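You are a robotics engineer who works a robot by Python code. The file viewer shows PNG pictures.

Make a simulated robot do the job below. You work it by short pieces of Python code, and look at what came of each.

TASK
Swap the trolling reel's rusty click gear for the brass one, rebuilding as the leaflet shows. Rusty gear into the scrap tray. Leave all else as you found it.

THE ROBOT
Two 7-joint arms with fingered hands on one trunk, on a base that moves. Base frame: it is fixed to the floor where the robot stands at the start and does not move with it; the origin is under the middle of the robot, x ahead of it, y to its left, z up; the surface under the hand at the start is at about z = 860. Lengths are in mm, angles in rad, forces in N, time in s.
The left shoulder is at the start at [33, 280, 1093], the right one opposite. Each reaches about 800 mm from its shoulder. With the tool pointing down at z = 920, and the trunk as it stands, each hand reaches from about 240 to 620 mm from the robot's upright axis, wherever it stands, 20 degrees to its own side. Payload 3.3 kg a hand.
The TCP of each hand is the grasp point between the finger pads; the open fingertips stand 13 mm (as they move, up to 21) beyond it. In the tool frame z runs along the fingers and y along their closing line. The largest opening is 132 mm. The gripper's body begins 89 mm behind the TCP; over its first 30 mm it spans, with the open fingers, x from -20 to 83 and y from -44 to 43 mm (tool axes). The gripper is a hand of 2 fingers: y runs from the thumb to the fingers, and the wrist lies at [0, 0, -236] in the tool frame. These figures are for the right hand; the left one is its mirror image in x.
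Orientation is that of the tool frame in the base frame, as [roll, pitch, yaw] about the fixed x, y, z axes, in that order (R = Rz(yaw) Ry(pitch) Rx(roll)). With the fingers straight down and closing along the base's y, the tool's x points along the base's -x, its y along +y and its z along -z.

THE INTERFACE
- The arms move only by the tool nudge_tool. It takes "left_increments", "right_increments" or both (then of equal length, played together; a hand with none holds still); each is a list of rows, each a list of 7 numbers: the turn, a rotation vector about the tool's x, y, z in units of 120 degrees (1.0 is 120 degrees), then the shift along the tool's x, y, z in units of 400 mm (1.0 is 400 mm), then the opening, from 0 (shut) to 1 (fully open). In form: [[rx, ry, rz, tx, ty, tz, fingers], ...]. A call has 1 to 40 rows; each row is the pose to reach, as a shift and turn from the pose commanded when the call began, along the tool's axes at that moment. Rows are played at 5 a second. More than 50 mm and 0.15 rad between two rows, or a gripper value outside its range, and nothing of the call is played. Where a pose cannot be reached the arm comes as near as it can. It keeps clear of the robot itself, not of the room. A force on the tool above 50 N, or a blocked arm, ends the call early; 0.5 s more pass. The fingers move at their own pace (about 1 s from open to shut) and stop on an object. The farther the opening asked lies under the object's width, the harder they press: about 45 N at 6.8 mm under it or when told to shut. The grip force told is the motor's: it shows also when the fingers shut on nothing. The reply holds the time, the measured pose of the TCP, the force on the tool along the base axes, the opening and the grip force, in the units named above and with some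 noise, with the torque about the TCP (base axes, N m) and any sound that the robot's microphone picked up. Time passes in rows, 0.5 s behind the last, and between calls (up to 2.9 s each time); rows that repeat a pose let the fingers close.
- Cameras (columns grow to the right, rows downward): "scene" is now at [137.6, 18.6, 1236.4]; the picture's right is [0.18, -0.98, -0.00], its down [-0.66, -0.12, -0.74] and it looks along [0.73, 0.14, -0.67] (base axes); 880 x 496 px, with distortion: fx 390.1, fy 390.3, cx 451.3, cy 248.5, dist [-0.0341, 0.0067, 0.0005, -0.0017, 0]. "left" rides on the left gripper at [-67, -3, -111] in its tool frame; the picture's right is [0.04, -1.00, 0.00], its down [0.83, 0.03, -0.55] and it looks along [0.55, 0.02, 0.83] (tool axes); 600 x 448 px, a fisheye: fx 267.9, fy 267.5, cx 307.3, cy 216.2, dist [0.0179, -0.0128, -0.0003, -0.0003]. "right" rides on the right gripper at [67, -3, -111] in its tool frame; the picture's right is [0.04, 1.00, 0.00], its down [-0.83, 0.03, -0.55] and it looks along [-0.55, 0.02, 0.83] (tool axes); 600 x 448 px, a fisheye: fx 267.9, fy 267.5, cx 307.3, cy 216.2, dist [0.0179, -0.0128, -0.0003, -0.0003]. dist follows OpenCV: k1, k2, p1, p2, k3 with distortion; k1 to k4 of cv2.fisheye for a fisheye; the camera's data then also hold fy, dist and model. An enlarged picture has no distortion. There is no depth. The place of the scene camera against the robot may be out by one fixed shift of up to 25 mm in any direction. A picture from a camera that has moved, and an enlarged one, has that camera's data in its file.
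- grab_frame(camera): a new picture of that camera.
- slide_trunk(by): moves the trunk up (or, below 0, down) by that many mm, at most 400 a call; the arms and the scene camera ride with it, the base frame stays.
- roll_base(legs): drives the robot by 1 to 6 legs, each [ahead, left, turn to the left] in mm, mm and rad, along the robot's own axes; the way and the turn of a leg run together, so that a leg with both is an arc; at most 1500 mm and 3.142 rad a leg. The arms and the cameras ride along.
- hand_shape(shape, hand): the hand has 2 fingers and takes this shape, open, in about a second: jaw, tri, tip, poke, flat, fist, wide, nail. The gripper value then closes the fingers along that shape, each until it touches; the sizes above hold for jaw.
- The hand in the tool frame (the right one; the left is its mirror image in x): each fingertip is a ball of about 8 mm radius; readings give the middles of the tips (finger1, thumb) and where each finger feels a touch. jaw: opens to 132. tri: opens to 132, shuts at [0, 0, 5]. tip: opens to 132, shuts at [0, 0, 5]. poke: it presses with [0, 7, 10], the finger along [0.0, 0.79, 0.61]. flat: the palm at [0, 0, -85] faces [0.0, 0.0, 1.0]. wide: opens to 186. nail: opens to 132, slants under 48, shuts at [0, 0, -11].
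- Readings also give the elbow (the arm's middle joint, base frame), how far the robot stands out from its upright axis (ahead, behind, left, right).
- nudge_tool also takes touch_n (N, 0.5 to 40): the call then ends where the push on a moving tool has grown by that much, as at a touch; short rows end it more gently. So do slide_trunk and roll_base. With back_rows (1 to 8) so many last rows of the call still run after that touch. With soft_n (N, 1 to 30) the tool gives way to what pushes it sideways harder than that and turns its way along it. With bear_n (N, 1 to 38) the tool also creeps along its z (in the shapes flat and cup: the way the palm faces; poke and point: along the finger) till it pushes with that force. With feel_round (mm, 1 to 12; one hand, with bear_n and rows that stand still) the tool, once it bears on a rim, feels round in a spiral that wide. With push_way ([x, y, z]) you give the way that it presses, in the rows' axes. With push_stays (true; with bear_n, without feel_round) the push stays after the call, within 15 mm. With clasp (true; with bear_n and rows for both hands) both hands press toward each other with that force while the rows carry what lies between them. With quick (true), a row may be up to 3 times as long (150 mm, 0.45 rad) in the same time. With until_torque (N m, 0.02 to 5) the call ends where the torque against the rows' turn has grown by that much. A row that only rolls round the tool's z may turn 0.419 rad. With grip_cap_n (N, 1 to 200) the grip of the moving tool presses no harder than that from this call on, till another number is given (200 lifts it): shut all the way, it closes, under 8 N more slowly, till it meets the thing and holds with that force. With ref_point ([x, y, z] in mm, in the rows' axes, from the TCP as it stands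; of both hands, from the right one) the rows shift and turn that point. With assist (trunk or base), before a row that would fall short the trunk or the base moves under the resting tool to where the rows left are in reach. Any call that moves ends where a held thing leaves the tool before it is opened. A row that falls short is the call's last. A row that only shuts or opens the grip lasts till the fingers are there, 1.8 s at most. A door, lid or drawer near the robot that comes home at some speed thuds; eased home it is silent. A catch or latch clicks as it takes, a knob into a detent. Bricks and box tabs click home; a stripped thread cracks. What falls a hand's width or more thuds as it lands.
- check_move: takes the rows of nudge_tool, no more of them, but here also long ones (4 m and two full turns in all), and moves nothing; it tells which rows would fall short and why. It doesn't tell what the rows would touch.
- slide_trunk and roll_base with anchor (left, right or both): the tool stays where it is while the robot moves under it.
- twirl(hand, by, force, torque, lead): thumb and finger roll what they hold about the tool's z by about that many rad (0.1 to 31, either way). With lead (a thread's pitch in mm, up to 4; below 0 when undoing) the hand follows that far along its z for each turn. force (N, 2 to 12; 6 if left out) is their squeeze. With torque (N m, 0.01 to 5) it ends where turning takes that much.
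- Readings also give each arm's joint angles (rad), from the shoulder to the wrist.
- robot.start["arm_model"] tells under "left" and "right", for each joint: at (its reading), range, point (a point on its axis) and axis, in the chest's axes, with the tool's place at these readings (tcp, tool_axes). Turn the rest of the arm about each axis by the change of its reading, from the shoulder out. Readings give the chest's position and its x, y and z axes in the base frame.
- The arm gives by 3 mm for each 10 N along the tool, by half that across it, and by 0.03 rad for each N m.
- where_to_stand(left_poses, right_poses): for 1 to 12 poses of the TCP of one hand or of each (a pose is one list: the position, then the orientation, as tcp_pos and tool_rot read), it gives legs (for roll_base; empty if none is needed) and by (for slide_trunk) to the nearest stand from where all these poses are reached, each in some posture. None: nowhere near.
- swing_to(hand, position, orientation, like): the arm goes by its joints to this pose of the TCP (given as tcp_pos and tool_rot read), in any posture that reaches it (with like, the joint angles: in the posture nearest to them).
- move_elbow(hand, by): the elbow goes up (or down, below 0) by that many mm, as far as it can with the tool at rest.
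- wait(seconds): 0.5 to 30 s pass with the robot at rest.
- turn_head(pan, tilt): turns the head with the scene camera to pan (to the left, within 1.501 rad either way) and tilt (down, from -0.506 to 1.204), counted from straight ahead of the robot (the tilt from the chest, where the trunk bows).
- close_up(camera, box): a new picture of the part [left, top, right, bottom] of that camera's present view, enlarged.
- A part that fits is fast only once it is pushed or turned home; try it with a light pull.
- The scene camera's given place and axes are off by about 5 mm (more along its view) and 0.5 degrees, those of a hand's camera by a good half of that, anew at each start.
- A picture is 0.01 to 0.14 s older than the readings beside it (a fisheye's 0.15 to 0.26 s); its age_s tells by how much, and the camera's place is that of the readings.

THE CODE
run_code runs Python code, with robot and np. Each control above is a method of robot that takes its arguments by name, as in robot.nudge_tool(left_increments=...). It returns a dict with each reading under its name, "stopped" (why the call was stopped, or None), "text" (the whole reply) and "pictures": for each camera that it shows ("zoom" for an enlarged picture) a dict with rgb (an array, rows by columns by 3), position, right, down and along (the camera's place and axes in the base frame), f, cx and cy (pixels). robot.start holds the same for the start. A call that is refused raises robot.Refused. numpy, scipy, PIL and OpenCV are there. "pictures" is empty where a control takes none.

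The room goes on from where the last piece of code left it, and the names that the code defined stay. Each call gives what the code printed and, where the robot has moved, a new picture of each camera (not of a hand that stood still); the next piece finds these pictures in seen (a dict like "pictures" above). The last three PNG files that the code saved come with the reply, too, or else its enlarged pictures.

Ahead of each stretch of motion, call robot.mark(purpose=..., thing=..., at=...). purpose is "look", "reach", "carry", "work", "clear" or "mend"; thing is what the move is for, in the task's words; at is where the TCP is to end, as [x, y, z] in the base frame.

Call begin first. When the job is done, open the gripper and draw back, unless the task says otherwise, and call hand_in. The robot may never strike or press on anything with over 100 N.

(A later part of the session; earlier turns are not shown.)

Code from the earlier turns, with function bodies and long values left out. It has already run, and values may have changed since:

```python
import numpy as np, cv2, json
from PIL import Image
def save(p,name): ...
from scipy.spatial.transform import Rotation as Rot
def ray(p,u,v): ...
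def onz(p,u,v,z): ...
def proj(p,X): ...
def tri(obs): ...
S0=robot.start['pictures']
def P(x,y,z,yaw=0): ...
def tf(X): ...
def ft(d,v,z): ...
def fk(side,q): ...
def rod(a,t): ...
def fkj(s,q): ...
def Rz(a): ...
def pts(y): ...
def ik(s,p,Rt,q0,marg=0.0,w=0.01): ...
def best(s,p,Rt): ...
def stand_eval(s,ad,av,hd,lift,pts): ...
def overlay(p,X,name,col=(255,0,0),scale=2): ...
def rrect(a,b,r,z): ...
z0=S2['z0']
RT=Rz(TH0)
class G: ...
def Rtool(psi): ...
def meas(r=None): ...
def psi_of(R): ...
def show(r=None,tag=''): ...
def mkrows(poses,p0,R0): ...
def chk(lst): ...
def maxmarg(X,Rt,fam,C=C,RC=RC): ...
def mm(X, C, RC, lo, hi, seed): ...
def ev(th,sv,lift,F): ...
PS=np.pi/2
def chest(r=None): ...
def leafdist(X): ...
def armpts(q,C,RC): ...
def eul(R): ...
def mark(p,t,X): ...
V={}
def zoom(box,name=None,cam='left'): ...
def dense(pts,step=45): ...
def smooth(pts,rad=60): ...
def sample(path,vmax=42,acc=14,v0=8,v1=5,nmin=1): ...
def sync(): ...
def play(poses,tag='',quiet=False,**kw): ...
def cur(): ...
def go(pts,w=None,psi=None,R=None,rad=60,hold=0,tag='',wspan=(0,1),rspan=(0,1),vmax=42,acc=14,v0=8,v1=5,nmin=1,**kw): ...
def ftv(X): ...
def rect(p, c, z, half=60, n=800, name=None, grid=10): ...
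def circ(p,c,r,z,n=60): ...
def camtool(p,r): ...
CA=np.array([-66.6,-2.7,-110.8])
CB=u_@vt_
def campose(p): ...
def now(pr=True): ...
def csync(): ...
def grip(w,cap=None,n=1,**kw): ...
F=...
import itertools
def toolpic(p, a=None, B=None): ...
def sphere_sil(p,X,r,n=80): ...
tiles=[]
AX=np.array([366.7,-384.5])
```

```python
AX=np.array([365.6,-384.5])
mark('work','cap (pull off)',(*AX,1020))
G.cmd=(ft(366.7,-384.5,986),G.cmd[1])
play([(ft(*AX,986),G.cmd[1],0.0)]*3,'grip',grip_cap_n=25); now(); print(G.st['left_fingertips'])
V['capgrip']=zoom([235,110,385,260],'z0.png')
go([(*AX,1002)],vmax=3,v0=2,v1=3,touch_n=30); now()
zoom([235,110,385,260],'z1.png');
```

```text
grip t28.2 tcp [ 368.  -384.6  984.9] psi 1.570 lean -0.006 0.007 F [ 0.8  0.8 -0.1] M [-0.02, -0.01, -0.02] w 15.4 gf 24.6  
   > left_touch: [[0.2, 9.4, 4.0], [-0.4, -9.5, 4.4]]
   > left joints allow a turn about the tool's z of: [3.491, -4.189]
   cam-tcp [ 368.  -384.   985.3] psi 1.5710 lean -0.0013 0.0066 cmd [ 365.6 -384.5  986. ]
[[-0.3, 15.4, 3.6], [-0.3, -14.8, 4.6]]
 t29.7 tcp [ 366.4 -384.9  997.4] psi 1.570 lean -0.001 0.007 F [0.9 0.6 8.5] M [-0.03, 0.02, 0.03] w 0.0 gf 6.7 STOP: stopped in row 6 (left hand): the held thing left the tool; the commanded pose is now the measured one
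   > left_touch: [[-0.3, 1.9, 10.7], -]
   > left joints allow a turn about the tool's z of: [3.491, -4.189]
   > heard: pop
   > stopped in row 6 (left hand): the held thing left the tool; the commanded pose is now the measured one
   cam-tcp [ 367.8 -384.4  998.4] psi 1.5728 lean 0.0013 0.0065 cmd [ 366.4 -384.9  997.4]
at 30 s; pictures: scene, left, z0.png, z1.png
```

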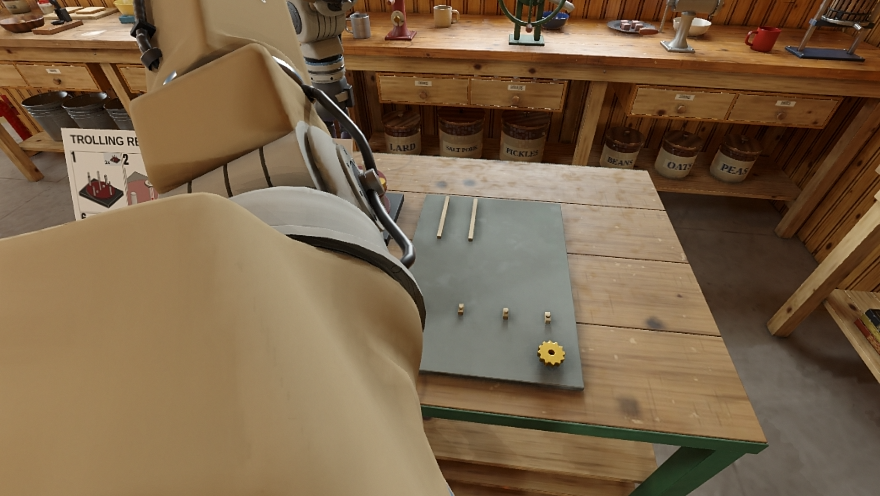

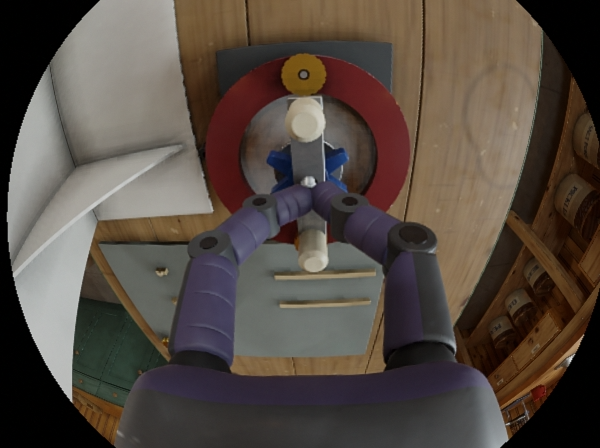

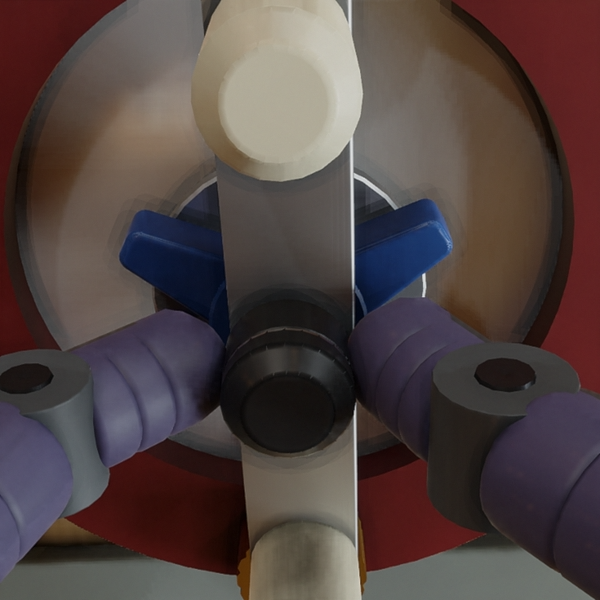

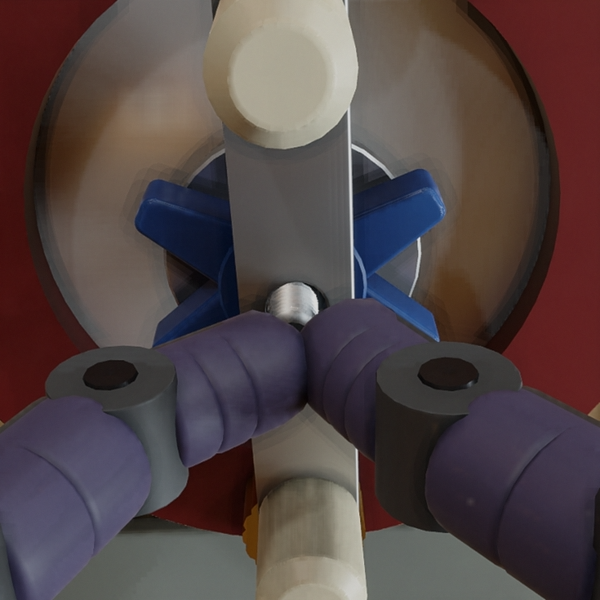

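```python
print(G.st['text'])
zoom([150,20,450,320],'z0.png'); zoom([80,200,420,400],'z1.png'); zoom([340,130,780,470],'z2.png',cam='scene');
```

```text
clock: 29.7
left_tcp_pos: [740.7, -84.6, 997.4]
left_tool_rot: [3.141, 0.007, -1.823]
left_wrist_force: [1.0, 0.4, 8.5]
left_moment: [-0.02, 0.03, 0.03]
left_gripper_width: 0.0
left_finger_force: 6.7
left_shape: jaw
left_fingertips: [[-0.3, 5.4, 3.3], [0.0, -8.3, 4.6]]
left_touch: [[-0.3, 1.9, 10.7], -]
left_joint angles: [0.33, 2.121, -1.126, 1.246, -0.993, 0.719, -0.946]
left_elbow: [524.7, -48.3, 1353.1]
right_tcp_pos: [-114.8, -551.5, 1227.2]
right_tool_rot: [-3.141, -0.003, 1.765]
right_wrist_force: [-0.1, 0.0, -0.3]
right_moment: [0.0, -0.01, 0.0]
right_gripper_width: 132.0
right_finger_force: 0.1
right_shape: jaw
right_fingertips: [[-0.1, 73.8, 4.5], [0.5, -74.0, 5.0]]
right_joint angles: [2.691, 0.105, -2.236, 1.388, -1.47, 1.143, 0.941]
right_elbow: [-255.3, -379.7, 1476.4]
left joints allow a turn about the tool's z of: [3.491, -4.189]
trunk travel left (down, up): [-505.0, 256.0]
robot x, y, heading: [-9.6, -157.0, -1.38]
stands out: [415.0, 296.0, 799.0, 357.0]
chest position: [-3.3, -163.3, 1223.2]
chest axes: [[0.193, -0.981, -0.0205], [0.9812, 0.193, -0.0015], [0.0055, -0.0198, 0.9998]]
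head pan, tilt: [1.25, 0.75]
heard: pop
stopped in row 6 (left hand): the held thing left the tool; the commanded pose is now the measured one
at 30 s; pictures: z0.png, z1.png, z2.png
```

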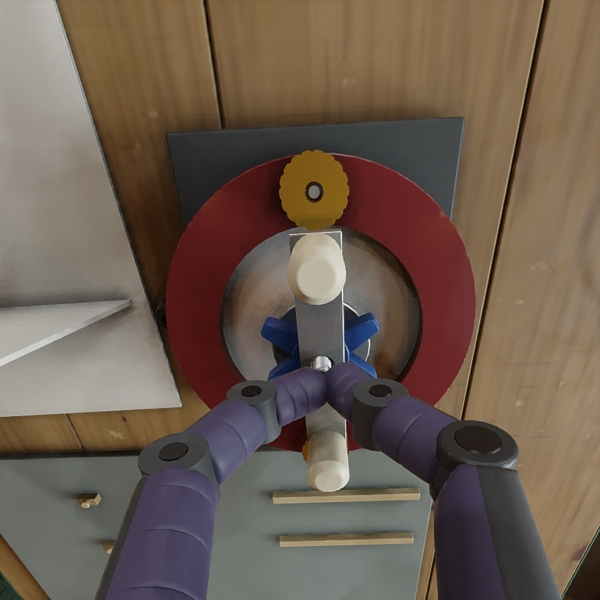

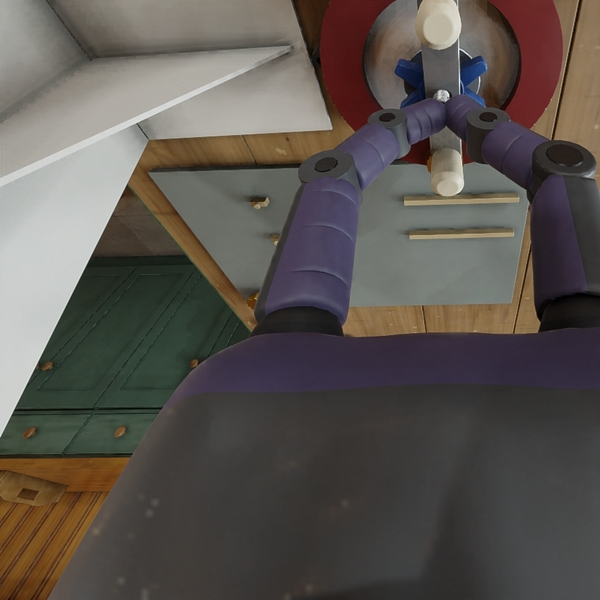

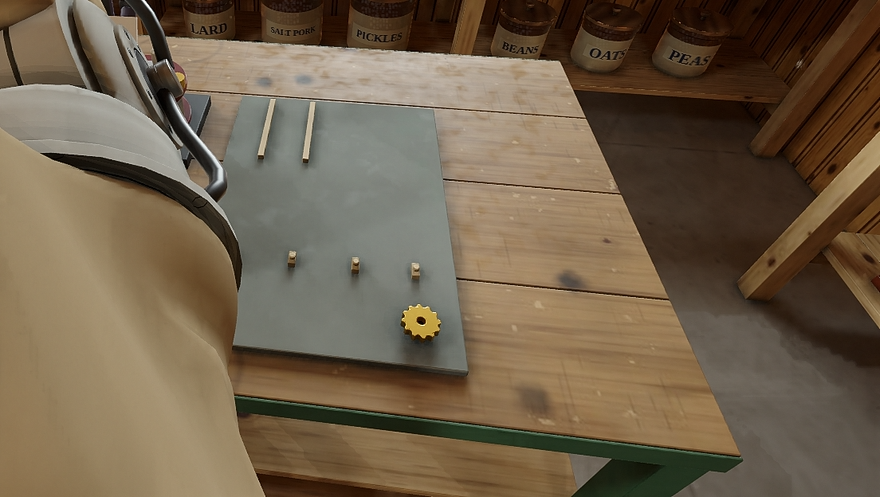

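```python
p=zoom([175,140,245,210]); Image.fromarray(np.clip(255*(p['rgb']/255.)**0.6,0,255).astype(np.uint8)).save('z0.png')
a=np.hstack([cv2.resize(x['rgb'][130:230,160:260],None,fx=6,fy=6,interpolation=cv2.INTER_CUBIC) for x in (V['c'],seen['left'])]); Image.fromarray(np.clip(255*(a/255.)**0.6,0,255).astype(np.uint8)).save('z1.png')
print(tf(onz(p,260,300,872)))
```

```text
[ 259.8 -417.4  872. ]
at 30 s; pictures: z0.png, z1.png
```

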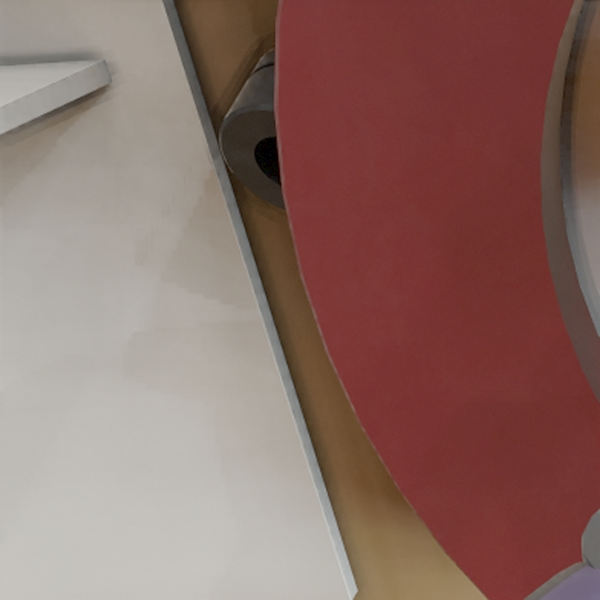

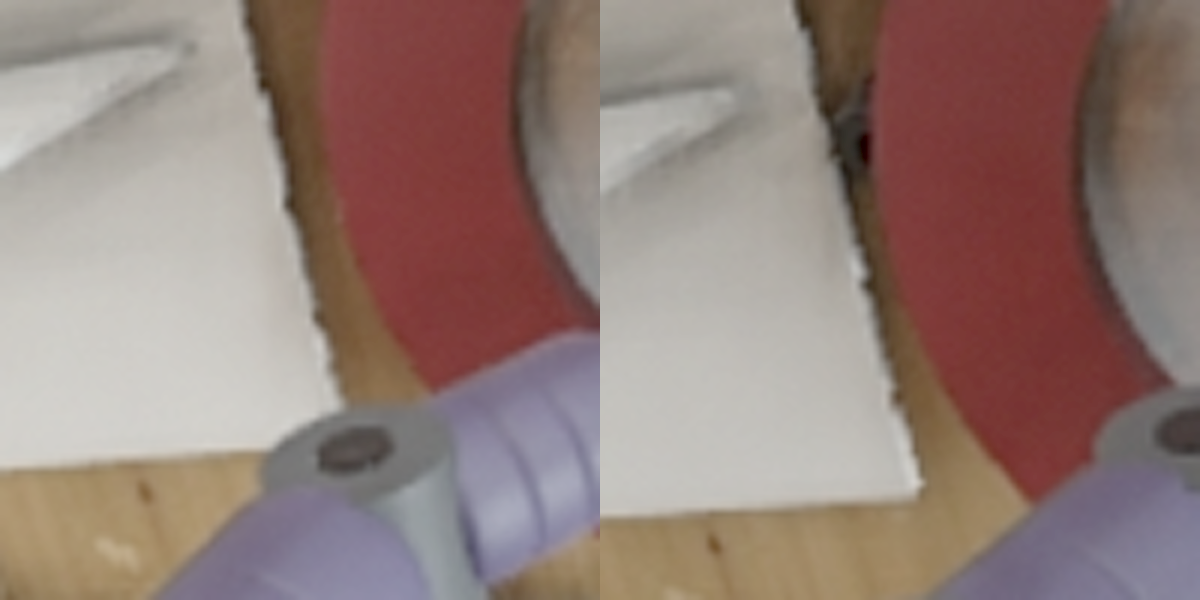

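```python
V['cap1']=p; V['f']=seen['left']
mark('reach','crank',(366,-384.5,990))
G.g=0.0; G.cmd=(ft(366.8,-384.6,997.4),G.cmd[1])
p0,R0=G.cmd; poses=[]
zs=[1003,1012,1021,1027,1030,1031,1031,1031,1030,1029,1027,1025,1022,1020]
for i,z in enumerate(zs):
    b=np.clip((i-1)/12,0,1); poses.append((ft(366,-384.5,z),Rtool(PS*(1-b)),min(122/132,(i+1)/9*122/132)))
play(poses+[poses[-1]],'toCrank'); now(); V['g']=G.pic
print(G.st['left_joint angles'],G.st['left_fingertips'])
V['g1']=zoom([190,60,420,290],'z0.png')
```

```text
toCrank t33.2 tcp [ 365.4 -385.4 1017.5] psi 0.001 lean -0.006 0.006 F [ 0.7 -0.   0. ] M [-0.03, 0.01, 0.04] w 121.5 gf 0.0  
   > left joints allow a turn about the tool's z of: [1.92, -5.76]
   cam-tcp [ 365.2 -385.8 1016.6] psi 0.0002 lean -0.0094 0.0021 cmd [ 366.  -384.5 1020. ]
[0.063, 2.274, -1.283, 1.361, -0.435, 0.897, -2.173] [[-0.1, 67.9, 5.3], [-0.5, -70.2, 5.3]]
at 33 s; pictures: scene, left, z0.png
```

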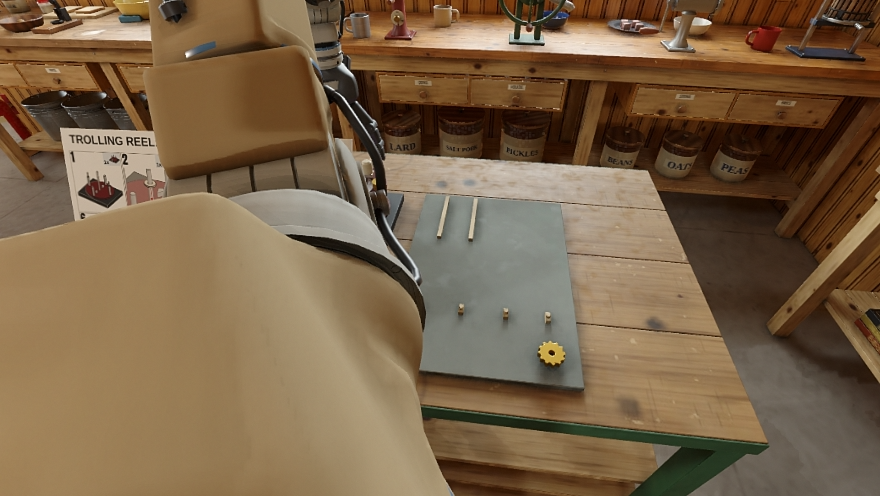

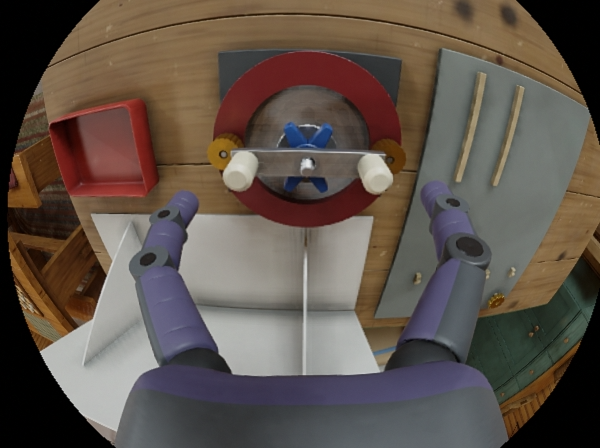

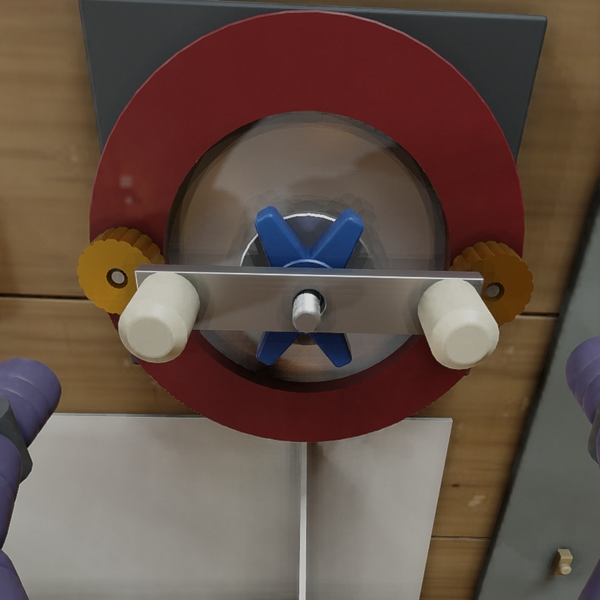

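```python
V['g2']=zoom([205,35,415,245],'z0.png'); V['g3']=zoom([40,85,180,225],'z1.png'); V['g4']=zoom([230,200,400,400],'z2.png')
g1=V['g1']
for n,uv,z in [('knobL',(150,334),993.3),('knobR',(470,344),993.3),('nutL',(117,277),953),('nutR',(492,291),953),('spindle',(306,320),982),('plateBR',(547,17),876)]:
    print(n,tf(onz(g1,*uv,z)))
print(tf(onz(V['e1'],267,100,993.3)))
```

```text
knobL [ 369.8 -345.7  993.3]
knobR [ 363.8 -427.5  993.3]
nutL [ 370.6 -326.2  953. ]
nutR [ 361.4 -443.9  953. ]
spindle [ 366.9 -385.3  982. ]
plateBR [ 432.4 -473.6  876. ]
[ 366.5 -345.8  993.3]
at 33 s; pictures: z0.png, z1.png, z2.png
```

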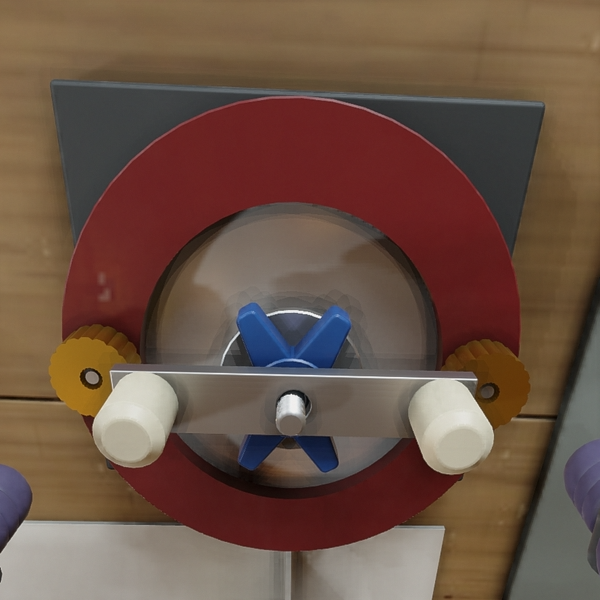

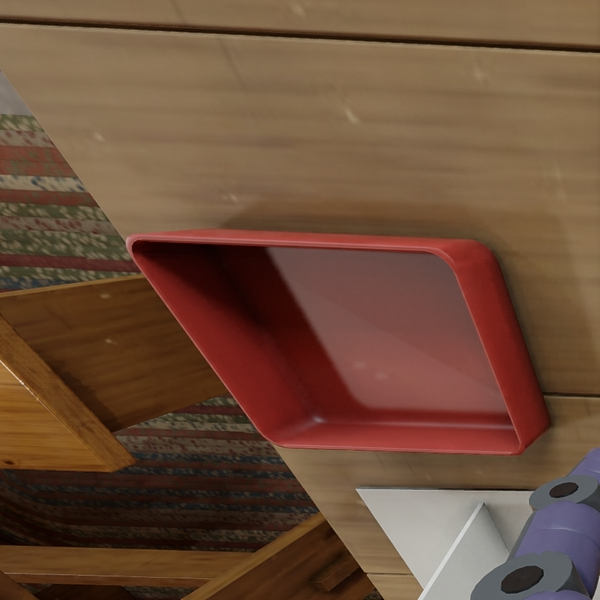

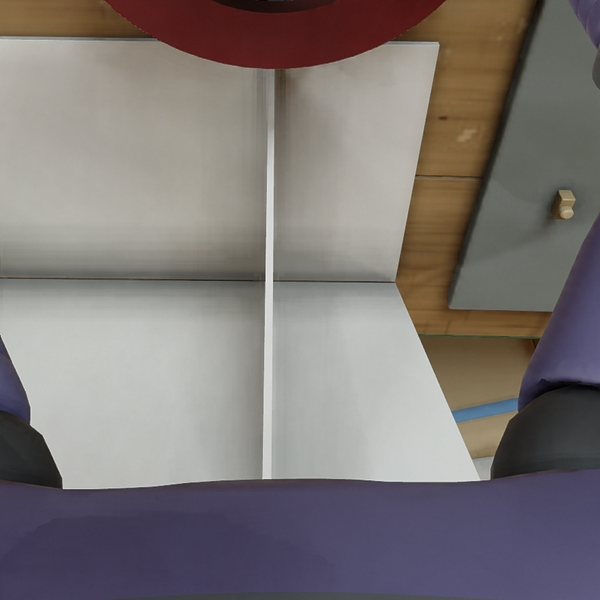

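```python
g2=V['g2']
for n,uv,z in [('foot',(20,520),863),('foot',(444,527),863),('plank',(0,398),860),('plank',(555,420),860),('plateBL',(52,81),876),('plateBR',(544,102),876),('nutL',(91,377),953),('nutR',(487,392),953)]:
    print(n,tf(onz(g2,*uv,z)))
for k in ('g','g1','g2'): print(k,tf(V[k]['position']),np.round(RT.T@V[k]['right'],4).tolist(),V[k]['age_s'])
print(tf(seen['left']['position']),np.round(RT.T@seen['left']['right'],4).tolist())
a=[rect(x,(366,-387),876,130,600) for x in (V['c'],V['f'],seen['left'])]
Image.fromarray(np.hstack(a)).save('z0.png')
```

```text
foot [ 263.2 -239.4  863. ]
foot [ 250.4 -460.7  863. ]
plank [ 329.  -248.2  860. ]
plank [ 307.9 -507.8  860. ]
plateBL [ 445.2 -308.5  876. ]
plateBR [ 432.8 -473.4  876. ]
nutL [ 370.7 -326.2  953. ]
nutR [ 361.4 -444.1  953. ]
g [ 432.8 -388.7 1126.8] [-0.0403, -0.9992, -0.0032] 0.248
g1 [ 432.8 -388.7 1126.8] [-0.0403, -0.9992, -0.0032] 0.248
g2 [ 432.8 -388.7 1126.8] [-0.0403, -0.9992, -0.0032] 0.248
[ 432.8 -388.7 1126.8] [-0.0403, -0.9992, -0.0032]
at 33 s; pictures: z0.png
```

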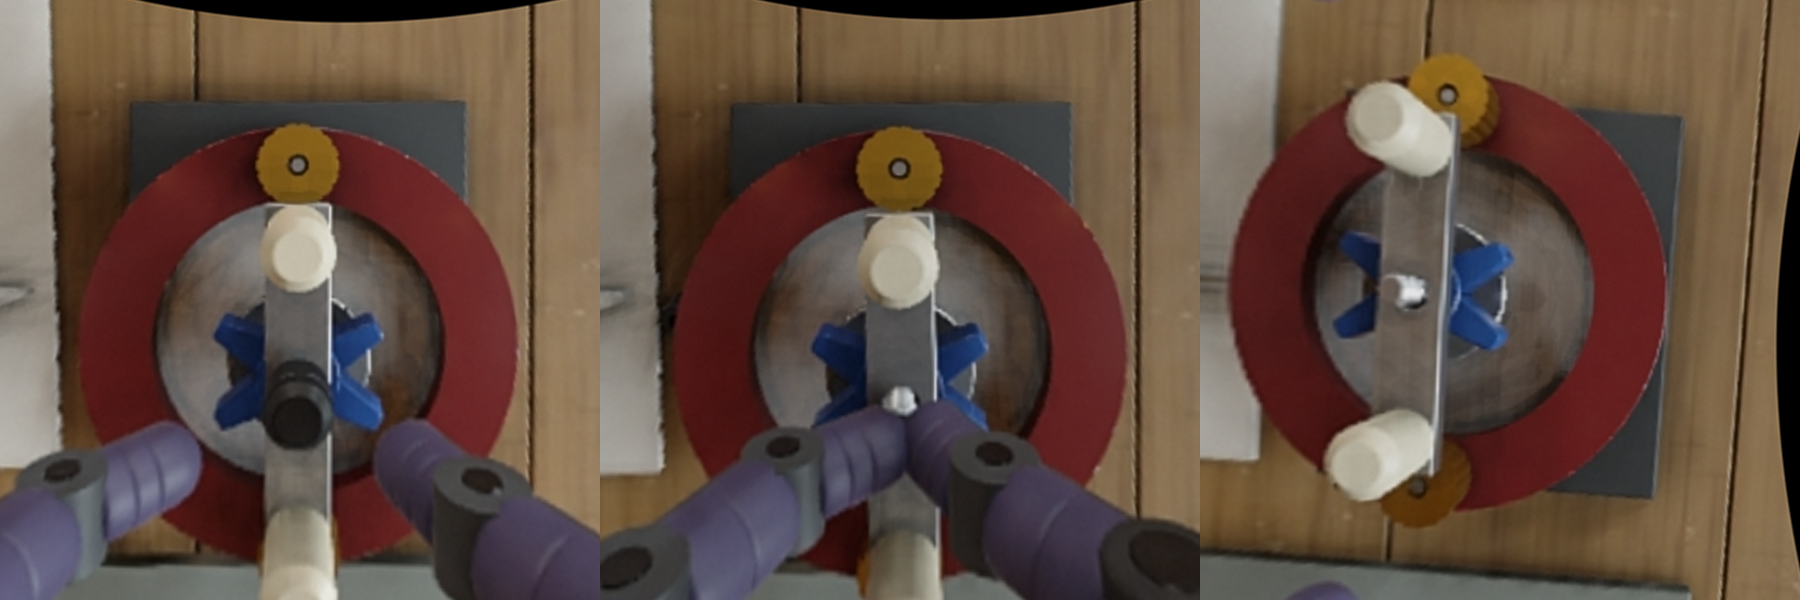

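```python
def settle(t=0.5,pr=True):
    G.st=robot.wait(seconds=t)
    if pr: show()
    return now(pr)
settle(); V['h']=G.pic
V['h1']=zoom([205,35,415,245],'z0.png'); V['h2']=zoom([40,85,180,225],'z1.png')
```

```text
t33.7 tcp [ 365.3 -385.5 1017.5] psi 0.002 lean -0.008 0.004 F [-0.   0.8 -0.9] M [-0.02, -0.04, -0.01] w 121.5 gf 0.0  
   cam-tcp [ 365.5 -385.8 1017.8] psi 0.0021 lean -0.0072 0.0017 cmd [ 366.  -384.5 1020. ]
at 34 s; pictures: scene, z0.png, z1.png
```

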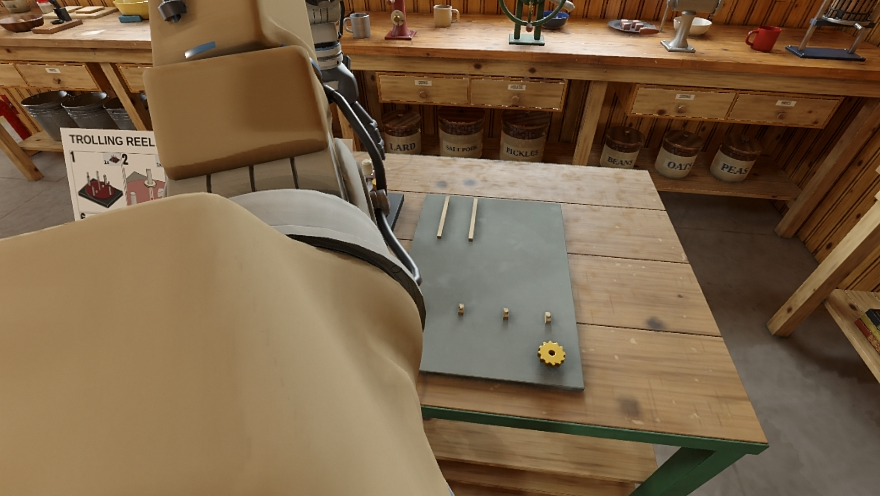

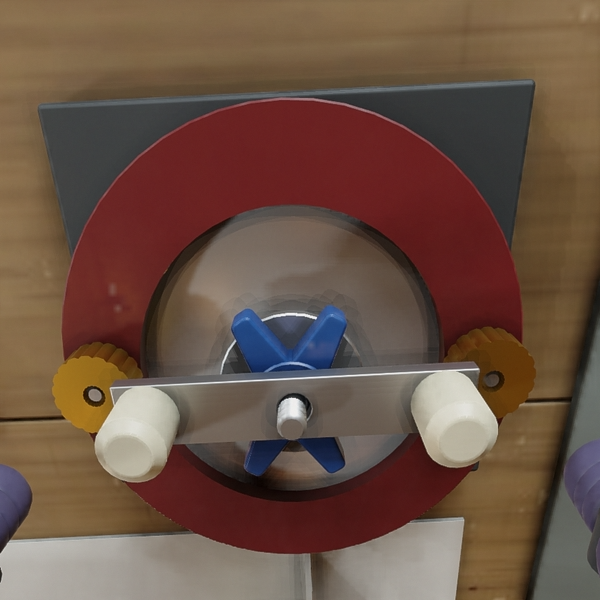

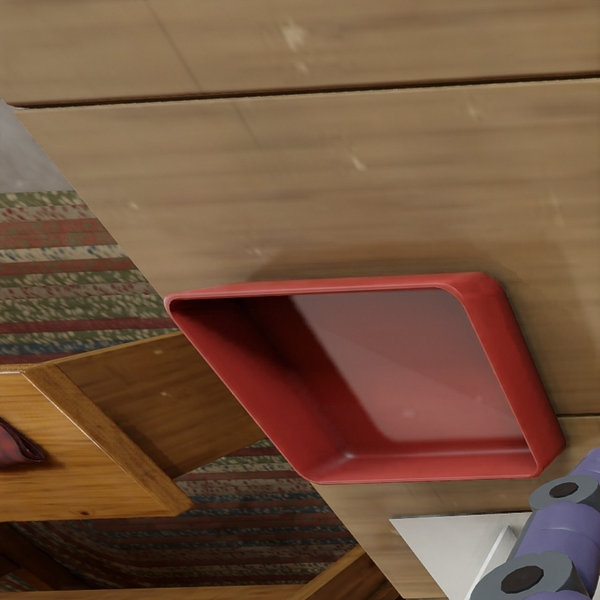

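```python
h1=V['h1']
for z in (990,994,998):
    a=tf(onz(h1,124,449,z)); b=tf(onz(h1,463,434,z)); print('knobs',z,a,b,(a+b)/2,np.linalg.norm(a-b))
for z in (979,983,987): print('spindle',tf(onz(h1,291,428,z)))
for z in (950,955,960):
    a=tf(onz(h1,93,396,z)); b=tf(onz(h1,492,380,z)); print('studs',z,a,b,(a+b)/2,np.linalg.norm(a-b))
for z in (872,876,880):
    a=tf(onz(h1,38,106,z)); b=tf(onz(h1,534,81,z)); print('plate',z,a,b,(a+b)/2,np.linalg.norm(a-b))
for z in (890,900):
  print([tf(onz(V['h2'],*uv,z)) for uv in [(168,298),(455,288),(538,476),(310,482)]])
```

```text
knobs 990 [ 364.7 -343.3  990. ] [ 365.8 -428.3  990. ] [ 365.2 -385.8  990. ] 85.06117850639083
knobs 994 [ 366.7 -344.6  994. ] [ 367.7 -427.2  994. ] [ 367.2 -385.9  994. ] 82.59742243089794
knobs 998 [ 368.7 -345.9  998. ] [ 369.6 -426.   998. ] [ 369.2 -385.9  998. ] 80.13366635540513
spindle [ 363.9 -385.4  979. ]
spindle [ 365.7 -385.5  983. ]
spindle [ 367.6 -385.6  987. ]
studs 950 [ 363.5 -324.   950. ] [ 364.  -446.5  950. ] [ 363.8 -385.3  950. ] 122.44148371523173
studs 955 [ 365.4 -325.8  955. ] [ 366.  -444.9  955. ] [ 365.7 -385.3  955. ] 119.0040473391724
studs 960 [ 367.4 -327.7  960. ] [ 367.9 -443.2  960. ] [ 367.6 -385.4  960. ] 115.56661096311319
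plate 872 [ 439.1 -300.1  872. ] [ 439.6 -470.7  872. ] [ 439.4 -385.4  872. ] 170.61777513789397
plate 876 [ 439.1 -301.5  876. ] [ 439.5 -469.4  876. ] [ 439.3 -385.4  876. ] 167.95291336299522
plate 880 [ 439.  -302.8  880. ] [ 439.4 -468.1  880. ] [ 439.2 -385.5  880. ] 165.28805158809635
[array([398.9, -62.1, 890. ]), array([ 398. , -203.7,  890. ]), array([ 292.4, -201.2,  890. ]), array([293.3, -59.7, 890. ])]
[array([400.3, -75.8, 900. ]), array([ 399.5, -211.4,  900. ]), array([ 298.3, -209.1,  900. ]), array([299.1, -73.5, 900. ])]
at 34 s; pictures: none, as the robot has not moved
```

```python
def est():
    t1,R1=meas(); t2,R2=now(False)
    return (t1+t2)/2, R1@Rot.from_rotvec(Rot.from_matrix(R1.T@R2).as_rotvec()/2).as_matrix()
def esync(): G.cmd=est()
def pe(tag=''):
    t,R=est(); zt=RT.T@R[:,2]; print('   est',tag,tf(t),'psi %.3f lean %.3f %.3f'%(psi_of(R),zt[0],zt[1]),'cmd',cur(),'tips',G.st['left_fingertips']); return tf(t)
_show=show
def show(r=None,tag=''):
    r=r or G.st; p,R=meas(r); zt=RT.T@R[:,2]; Fm=r.get('left_mean force',r['left_wrist_force'])
    print(tag,'t%.1f'%r['clock'],'tcp',tf(p),'psi %.3f'%psi_of(R),'lean %.3f %.3f'%(zt[0],zt[1]),'F',RT.T@np.array(Fm),'M',np.round(RT.T@np.array(r['left_moment']),2).tolist(),'w',r['left_gripper_width'],'gf',r['left_finger_force'])
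    known=('clock','left_','right_','trunk travel','robot x','stands out','chest ','head pan','at ','left joints allow')
    for l in r['text'].split('\n'):
        if not l.startswith(known) or 'touch' in l: print('   >',l)
AX=np.array([365.8,-385.6])
esync()
go([(365.6,-385.6,986)],psi=0,w=114); pe()
mark('carry','crank',(250,-620,890))
grip(0,cap=8,n=3); pe()
V['crankgrip']=zoom([190,90,430,330],'z0.png')
```

```text
t34.7 tcp [ 363.7 -386.3  986.3] psi 0.005 lean 0.002 -0.005 F [-0.1 -0.7 -0.1] M [0.0, 0.02, -0.01] w 112.2 gf 0.2
   est  [ 364.1 -386.4  986.3] psi 0.003 lean 0.002 -0.005 cmd [ 365.6 -385.6  986. ] tips [[-0.4, 61.2, 6.6], [-0.5, -64.5, 4.7]]
grip t36.4 tcp [ 364.4 -384.3  986.8] psi 0.005 lean 0.002 -0.005 F [-0.2  0.2  0.2] M [0.01, 0.01, 0.0] w 93.7 gf 7.9
   > left_touch: [[-1.2, 49.4, 4.7], [-0.8, -49.6, 4.8]]
   est  [ 365.4 -384.8  986.7] psi 0.005 lean 0.002 -0.005 cmd [ 365.6 -385.6  986. ] tips [[-0.5, 53.7, 4.5], [0.1, -56.8, 5.4]]
at 36 s; pictures: scene, left, z0.png
```

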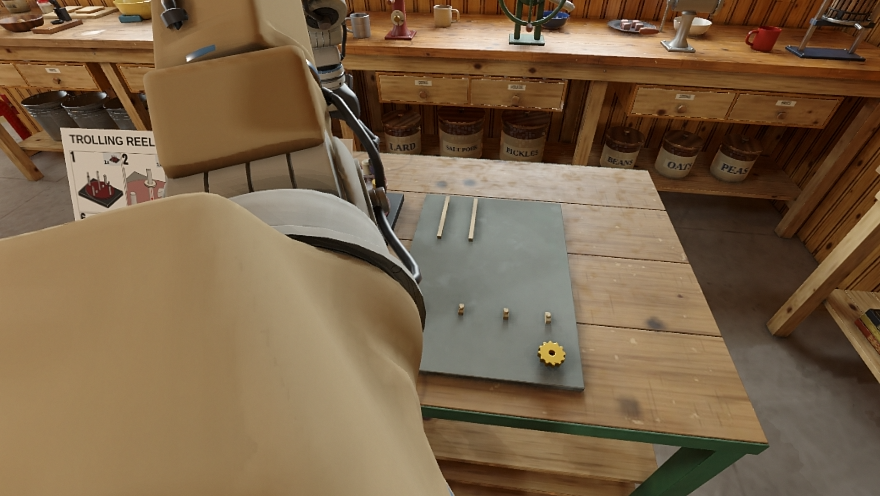

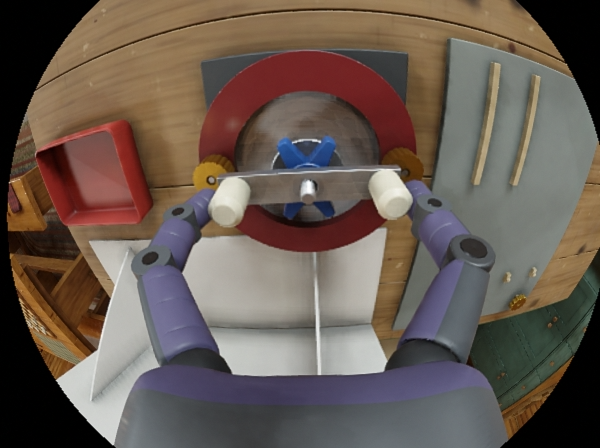

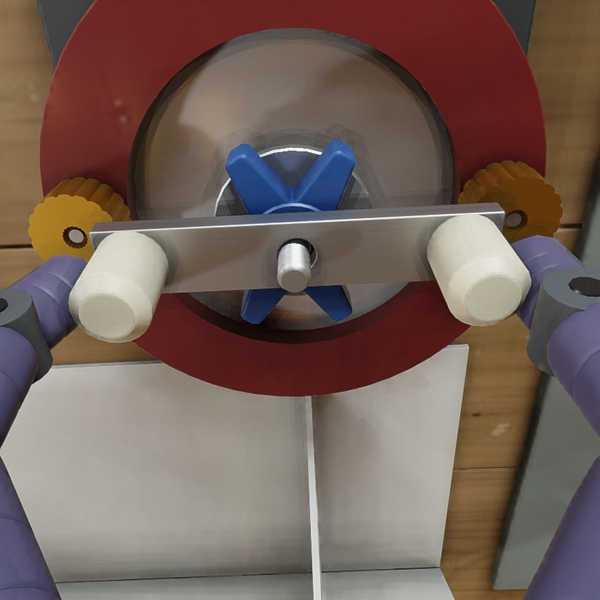

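```python
REC={}; REC['crank_on']=tf(est()[0])
go([(365.6,-385.6,1012)],vmax=7,v0=2,v1=7,acc=3)
zoom([190,90,430,330],'z0.png');
```

```text
t37.7 tcp [ 364.9 -386.9 1012.8] psi 0.005 lean 0.004 -0.005 F [ 0.2  0.3 -0.9] M [0.0, -0.04, 0.0] w 93.0 gf 8.2
   > left_touch: [[-0.9, 48.5, 4.9], [-1.1, -49.3, 4.5]]
at 38 s; pictures: scene, left, z0.png
```

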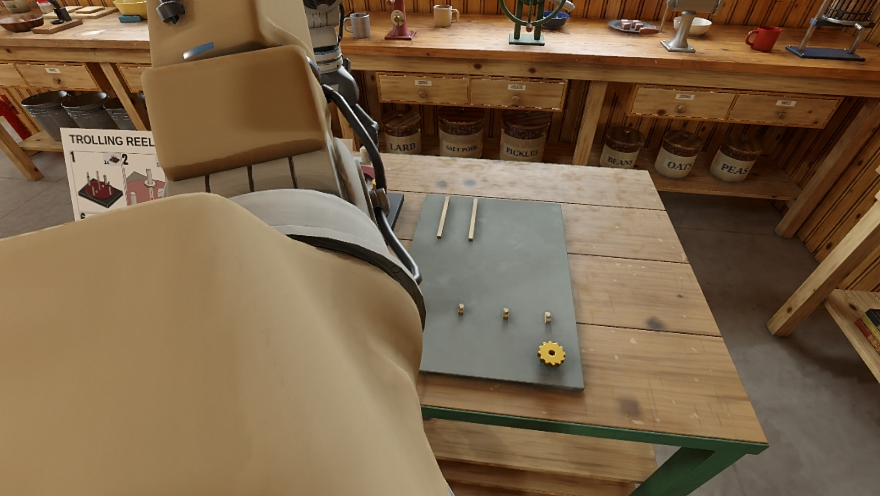

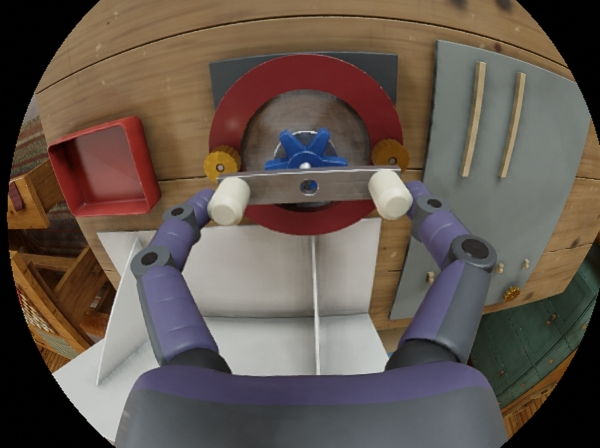

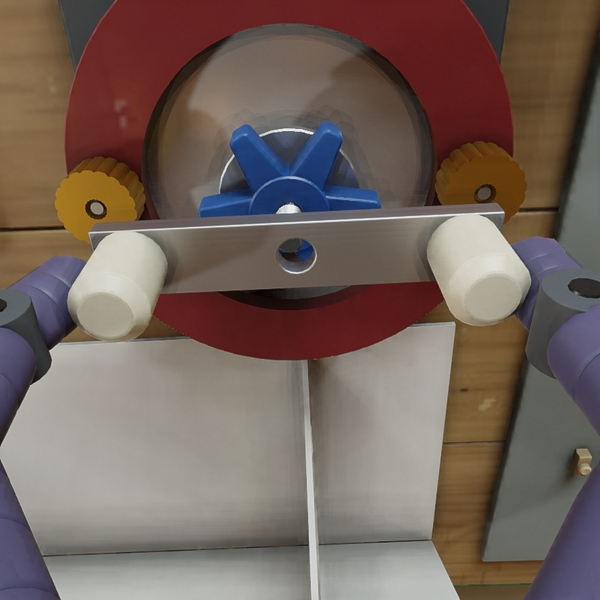

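```python
def clr():
    C,RC=chest(); seg,Pw,R=armpts(np.array(G.st['left_joint angles']),C,RC); d=leafdist(seg)
    print('   leaflet clearance upper/fore/wrist/hand',[int(d[i*10:i*10+10].min()) for i in range(4)],'elbow',Pw[3].round(),'q',G.st['left_joint angles'])
def sim(pts,R1=None,pr=True):
    C,RC=chest(); q=np.array(G.st['left_joint angles']); p0,R0=G.cmd; R1=R0 if R1 is None else R1
    X=sample(smooth([tf(p0)]+list(pts))); rv=Rot.from_matrix(R0.T@R1).as_rotvec(); out=[]
    for i,x in enumerate(X):
        q,e,m,_=ik('left',RC.T@(ft(*x)-C),RC.T@R0@Rot.from_rotvec(rv*(i+1)/len(X)).as_matrix(),q,0.02,w=0.01)
        seg,Pw,R=armpts(q,C,RC); out.append((int(leafdist(seg).min()),round(float(e),1),round(float(m),2)))
    print('   sim min clearance',min(o[0] for o in out),'max err',max(o[1] for o in out),'min margin',min(o[2] for o in out))
clr()
path=[(365.6,-385.6,1035),(350,-600,1020),(250,-610,960),(250,-610,908)]
sim(path)
go(path,rad=[20,70,40]); clr()
go([(250,-610,880)],vmax=3,v0=3,v1=3,touch_n=2); pe()
```

```text
leaflet clearance upper/fore/wrist/hand [254, 205, 200, 154] elbow [ 143. -432. 1389.] q [0.08, 2.269, -1.295, 1.375, -0.421, 0.874, -2.162]
   sim min clearance 141 max err 0.0 min margin 0.18
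 t40.5 tcp [ 249.1 -609.4  907.6] psi -0.005 lean 0.001 -0.002 F [ 0.3 -0.2 -0.1] M [-0.0, -0.03, -0.02] w 92.7 gf 8.0
   > left_touch: [[-1.9, 48.8, 5.1], [-1.2, -49.9, 4.9]]
   leaflet clearance upper/fore/wrist/hand [234, 162, 140, 138] elbow [ 176. -495. 1371.] q [-0.255, 2.206, -0.541, 2.049, -0.564, 0.213, -1.517]
 t42.9 tcp [ 249.7 -609.2  887.1] psi -0.005 lean 0.001 -0.004 F [-0.7  0.7  0. ] M [0.02, 0.0, 0.03] w 92.5 gf 7.8
   > left_touch: [[-0.7, 48.8, 5.2], [-0.7, -50.3, 3.8]]
   > stopped in row 9 (left hand): the force on the tool changed by as much as was asked; the commanded pose now lies on the row's line, as far along as the tool got
   est  [ 249.9 -609.1  886.6] psi -0.004 lean 0.001 -0.004 cmd [ 249.7 -609.2  887.1] tips [[-0.5, 53.7, 4.5], [0.1, -56.8, 5.4]]
at 43 s; pictures: scene, left
```

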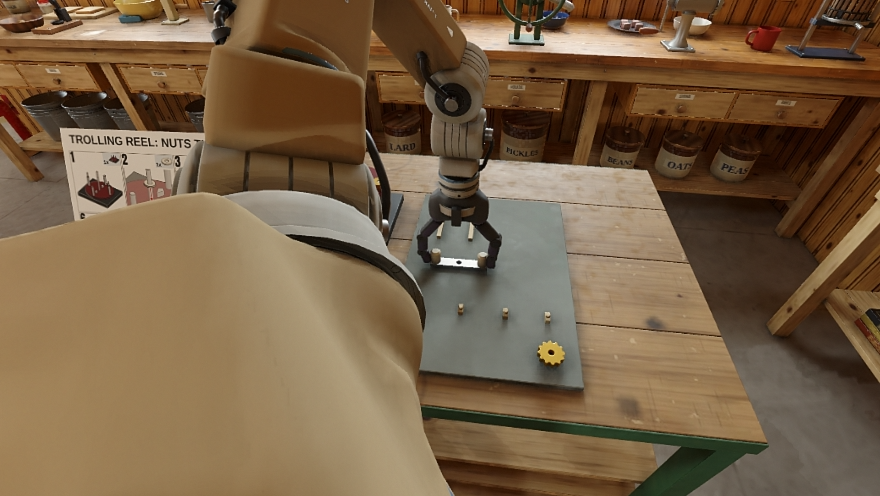

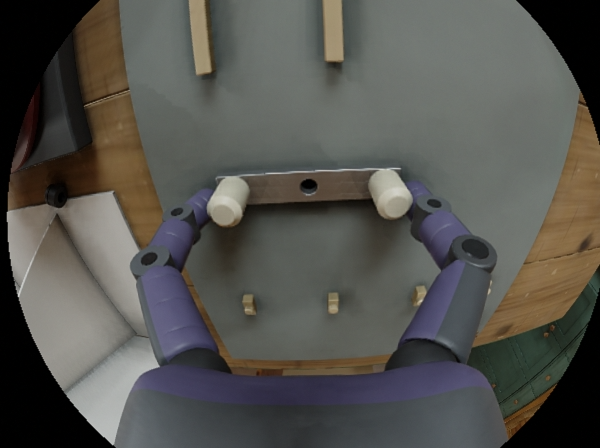

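```python
REC['crank_mat']=tf(est()[0]); V['crankmat']=zoom([190,90,430,330])
mark('clear','crank',(250,-609,930))
grip(110,n=2); settle(); V['i']=G.pic
V['i_cap']=zoom([25,160,95,230]); Image.fromarray(np.clip(255*(V['i_cap']['rgb']/255.)**0.6,0,255).astype(np.uint8)).save('z0.png')
V['i_rest']=zoom([230,250,440,350],'z1.png'); V['i_dow']=zoom([170,0,370,100],'z2.png')
```

```text
grip t44.2 tcp [ 250.1 -610.1  886.7] psi -0.005 lean 0.003 -0.004 F [-0.1 -0.2 -0.3] M [0.01, 0.01, 0.03] w 107.7 gf 0.2
 t44.7 tcp [ 250.1 -610.1  886.7] psi -0.005 lean 0.001 -0.004 F [ 0.  -0.3  0. ] M [0.01, 0.02, 0.02] w 107.7 gf 0.1
   cam-tcp [ 250.5 -610.   887.4] psi -0.0043 lean 0.0008 -0.0045 cmd [ 249.7 -609.2  887.1]
at 45 s; pictures: scene, left, z0.png, z1.png, z2.png
```

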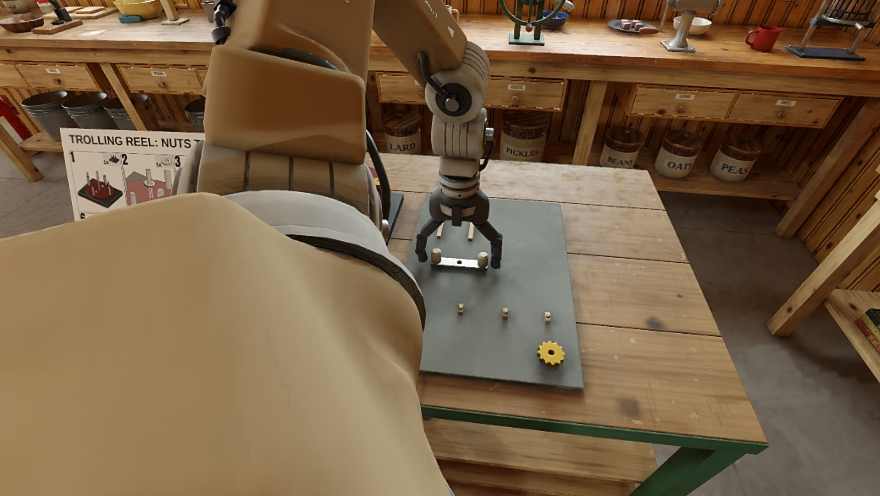

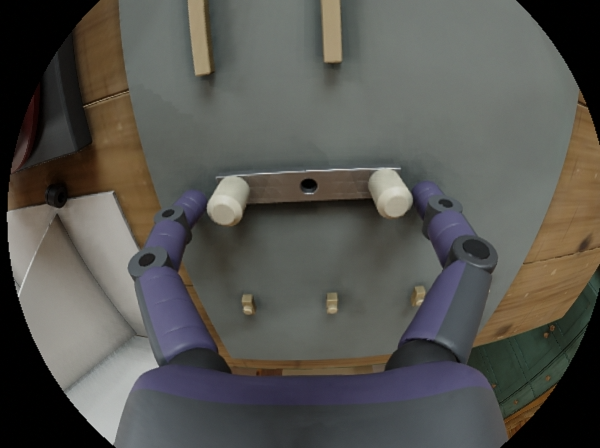

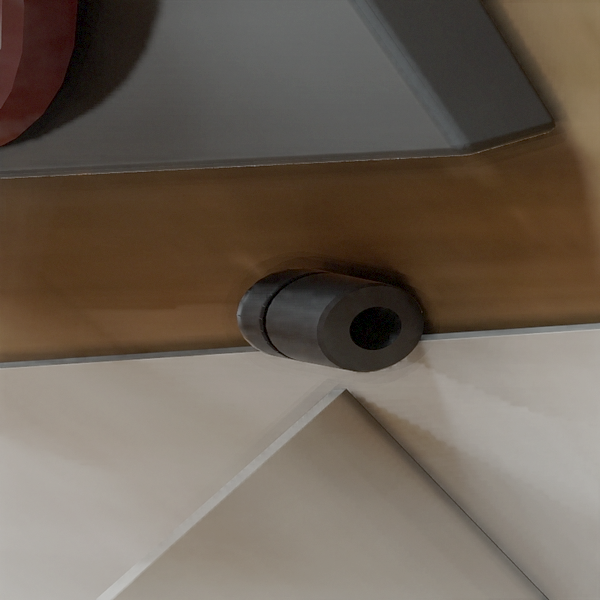

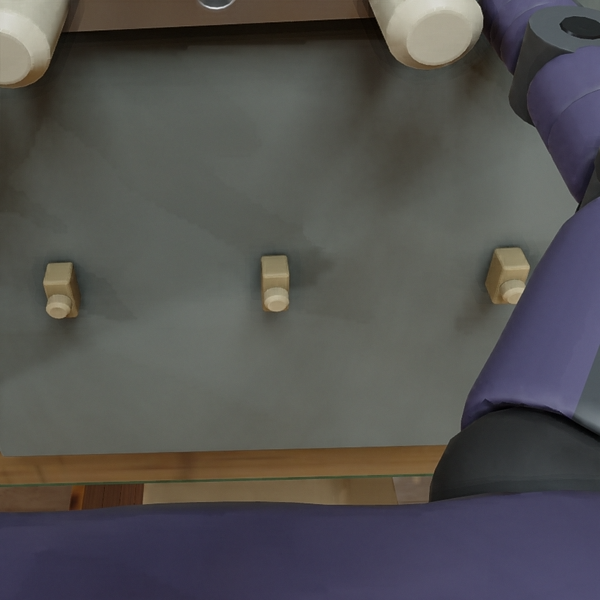

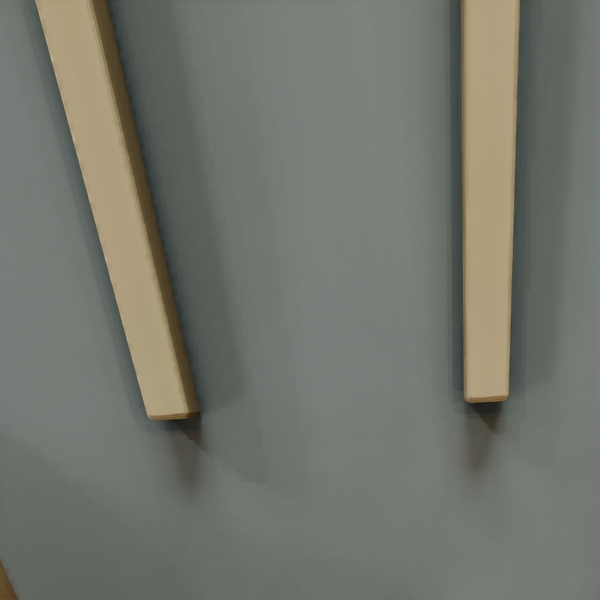

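```python
AX=np.array([367.3,-385.6])
mark('reach','star wheel',(*AX,968))
esync()
path=[(250,-610,950),(350,-560,1025),(*AX,1025),(*AX,1000)]
sim(path,Rtool(0.524))
go(path,psi=0.524,w=52,rad=[40,60,20],wspan=(0.3,0.9),rspan=(0.25,0.9)); settle(); V['j']=G.pic; clr()
V['j1']=zoom([205,35,415,245],'z0.png'); V['j2']=zoom([260,115,360,215],'z1.png')
```

```text
sim min clearance 139 max err 0.0 min margin 0.22
 t47.6 tcp [ 366.2 -384.7 1000.3] psi 0.523 lean 0.002 0.003 F [ 0.4  0.3 -0.4] M [0.01, -0.03, 0.0] w 51.0 gf 0.1
 t48.1 tcp [ 366.2 -384.6 1000.6] psi 0.523 lean 0.004 0.004 F [-0.3  0.1  0.4] M [-0.01, -0.0, 0.03] w 51.8 gf 0.0
   cam-tcp [ 365.6 -384.6 1000.8] psi 0.5216 lean 0.0025 0.0002 cmd [ 367.3 -385.6 1000. ]
   leaflet clearance upper/fore/wrist/hand [245, 198, 193, 155] elbow [ 146. -420. 1375.] q [0.159, 2.218, -1.239, 1.353, -0.609, 0.819, -1.752]
at 48 s; pictures: scene, left, z0.png, z1.png
```

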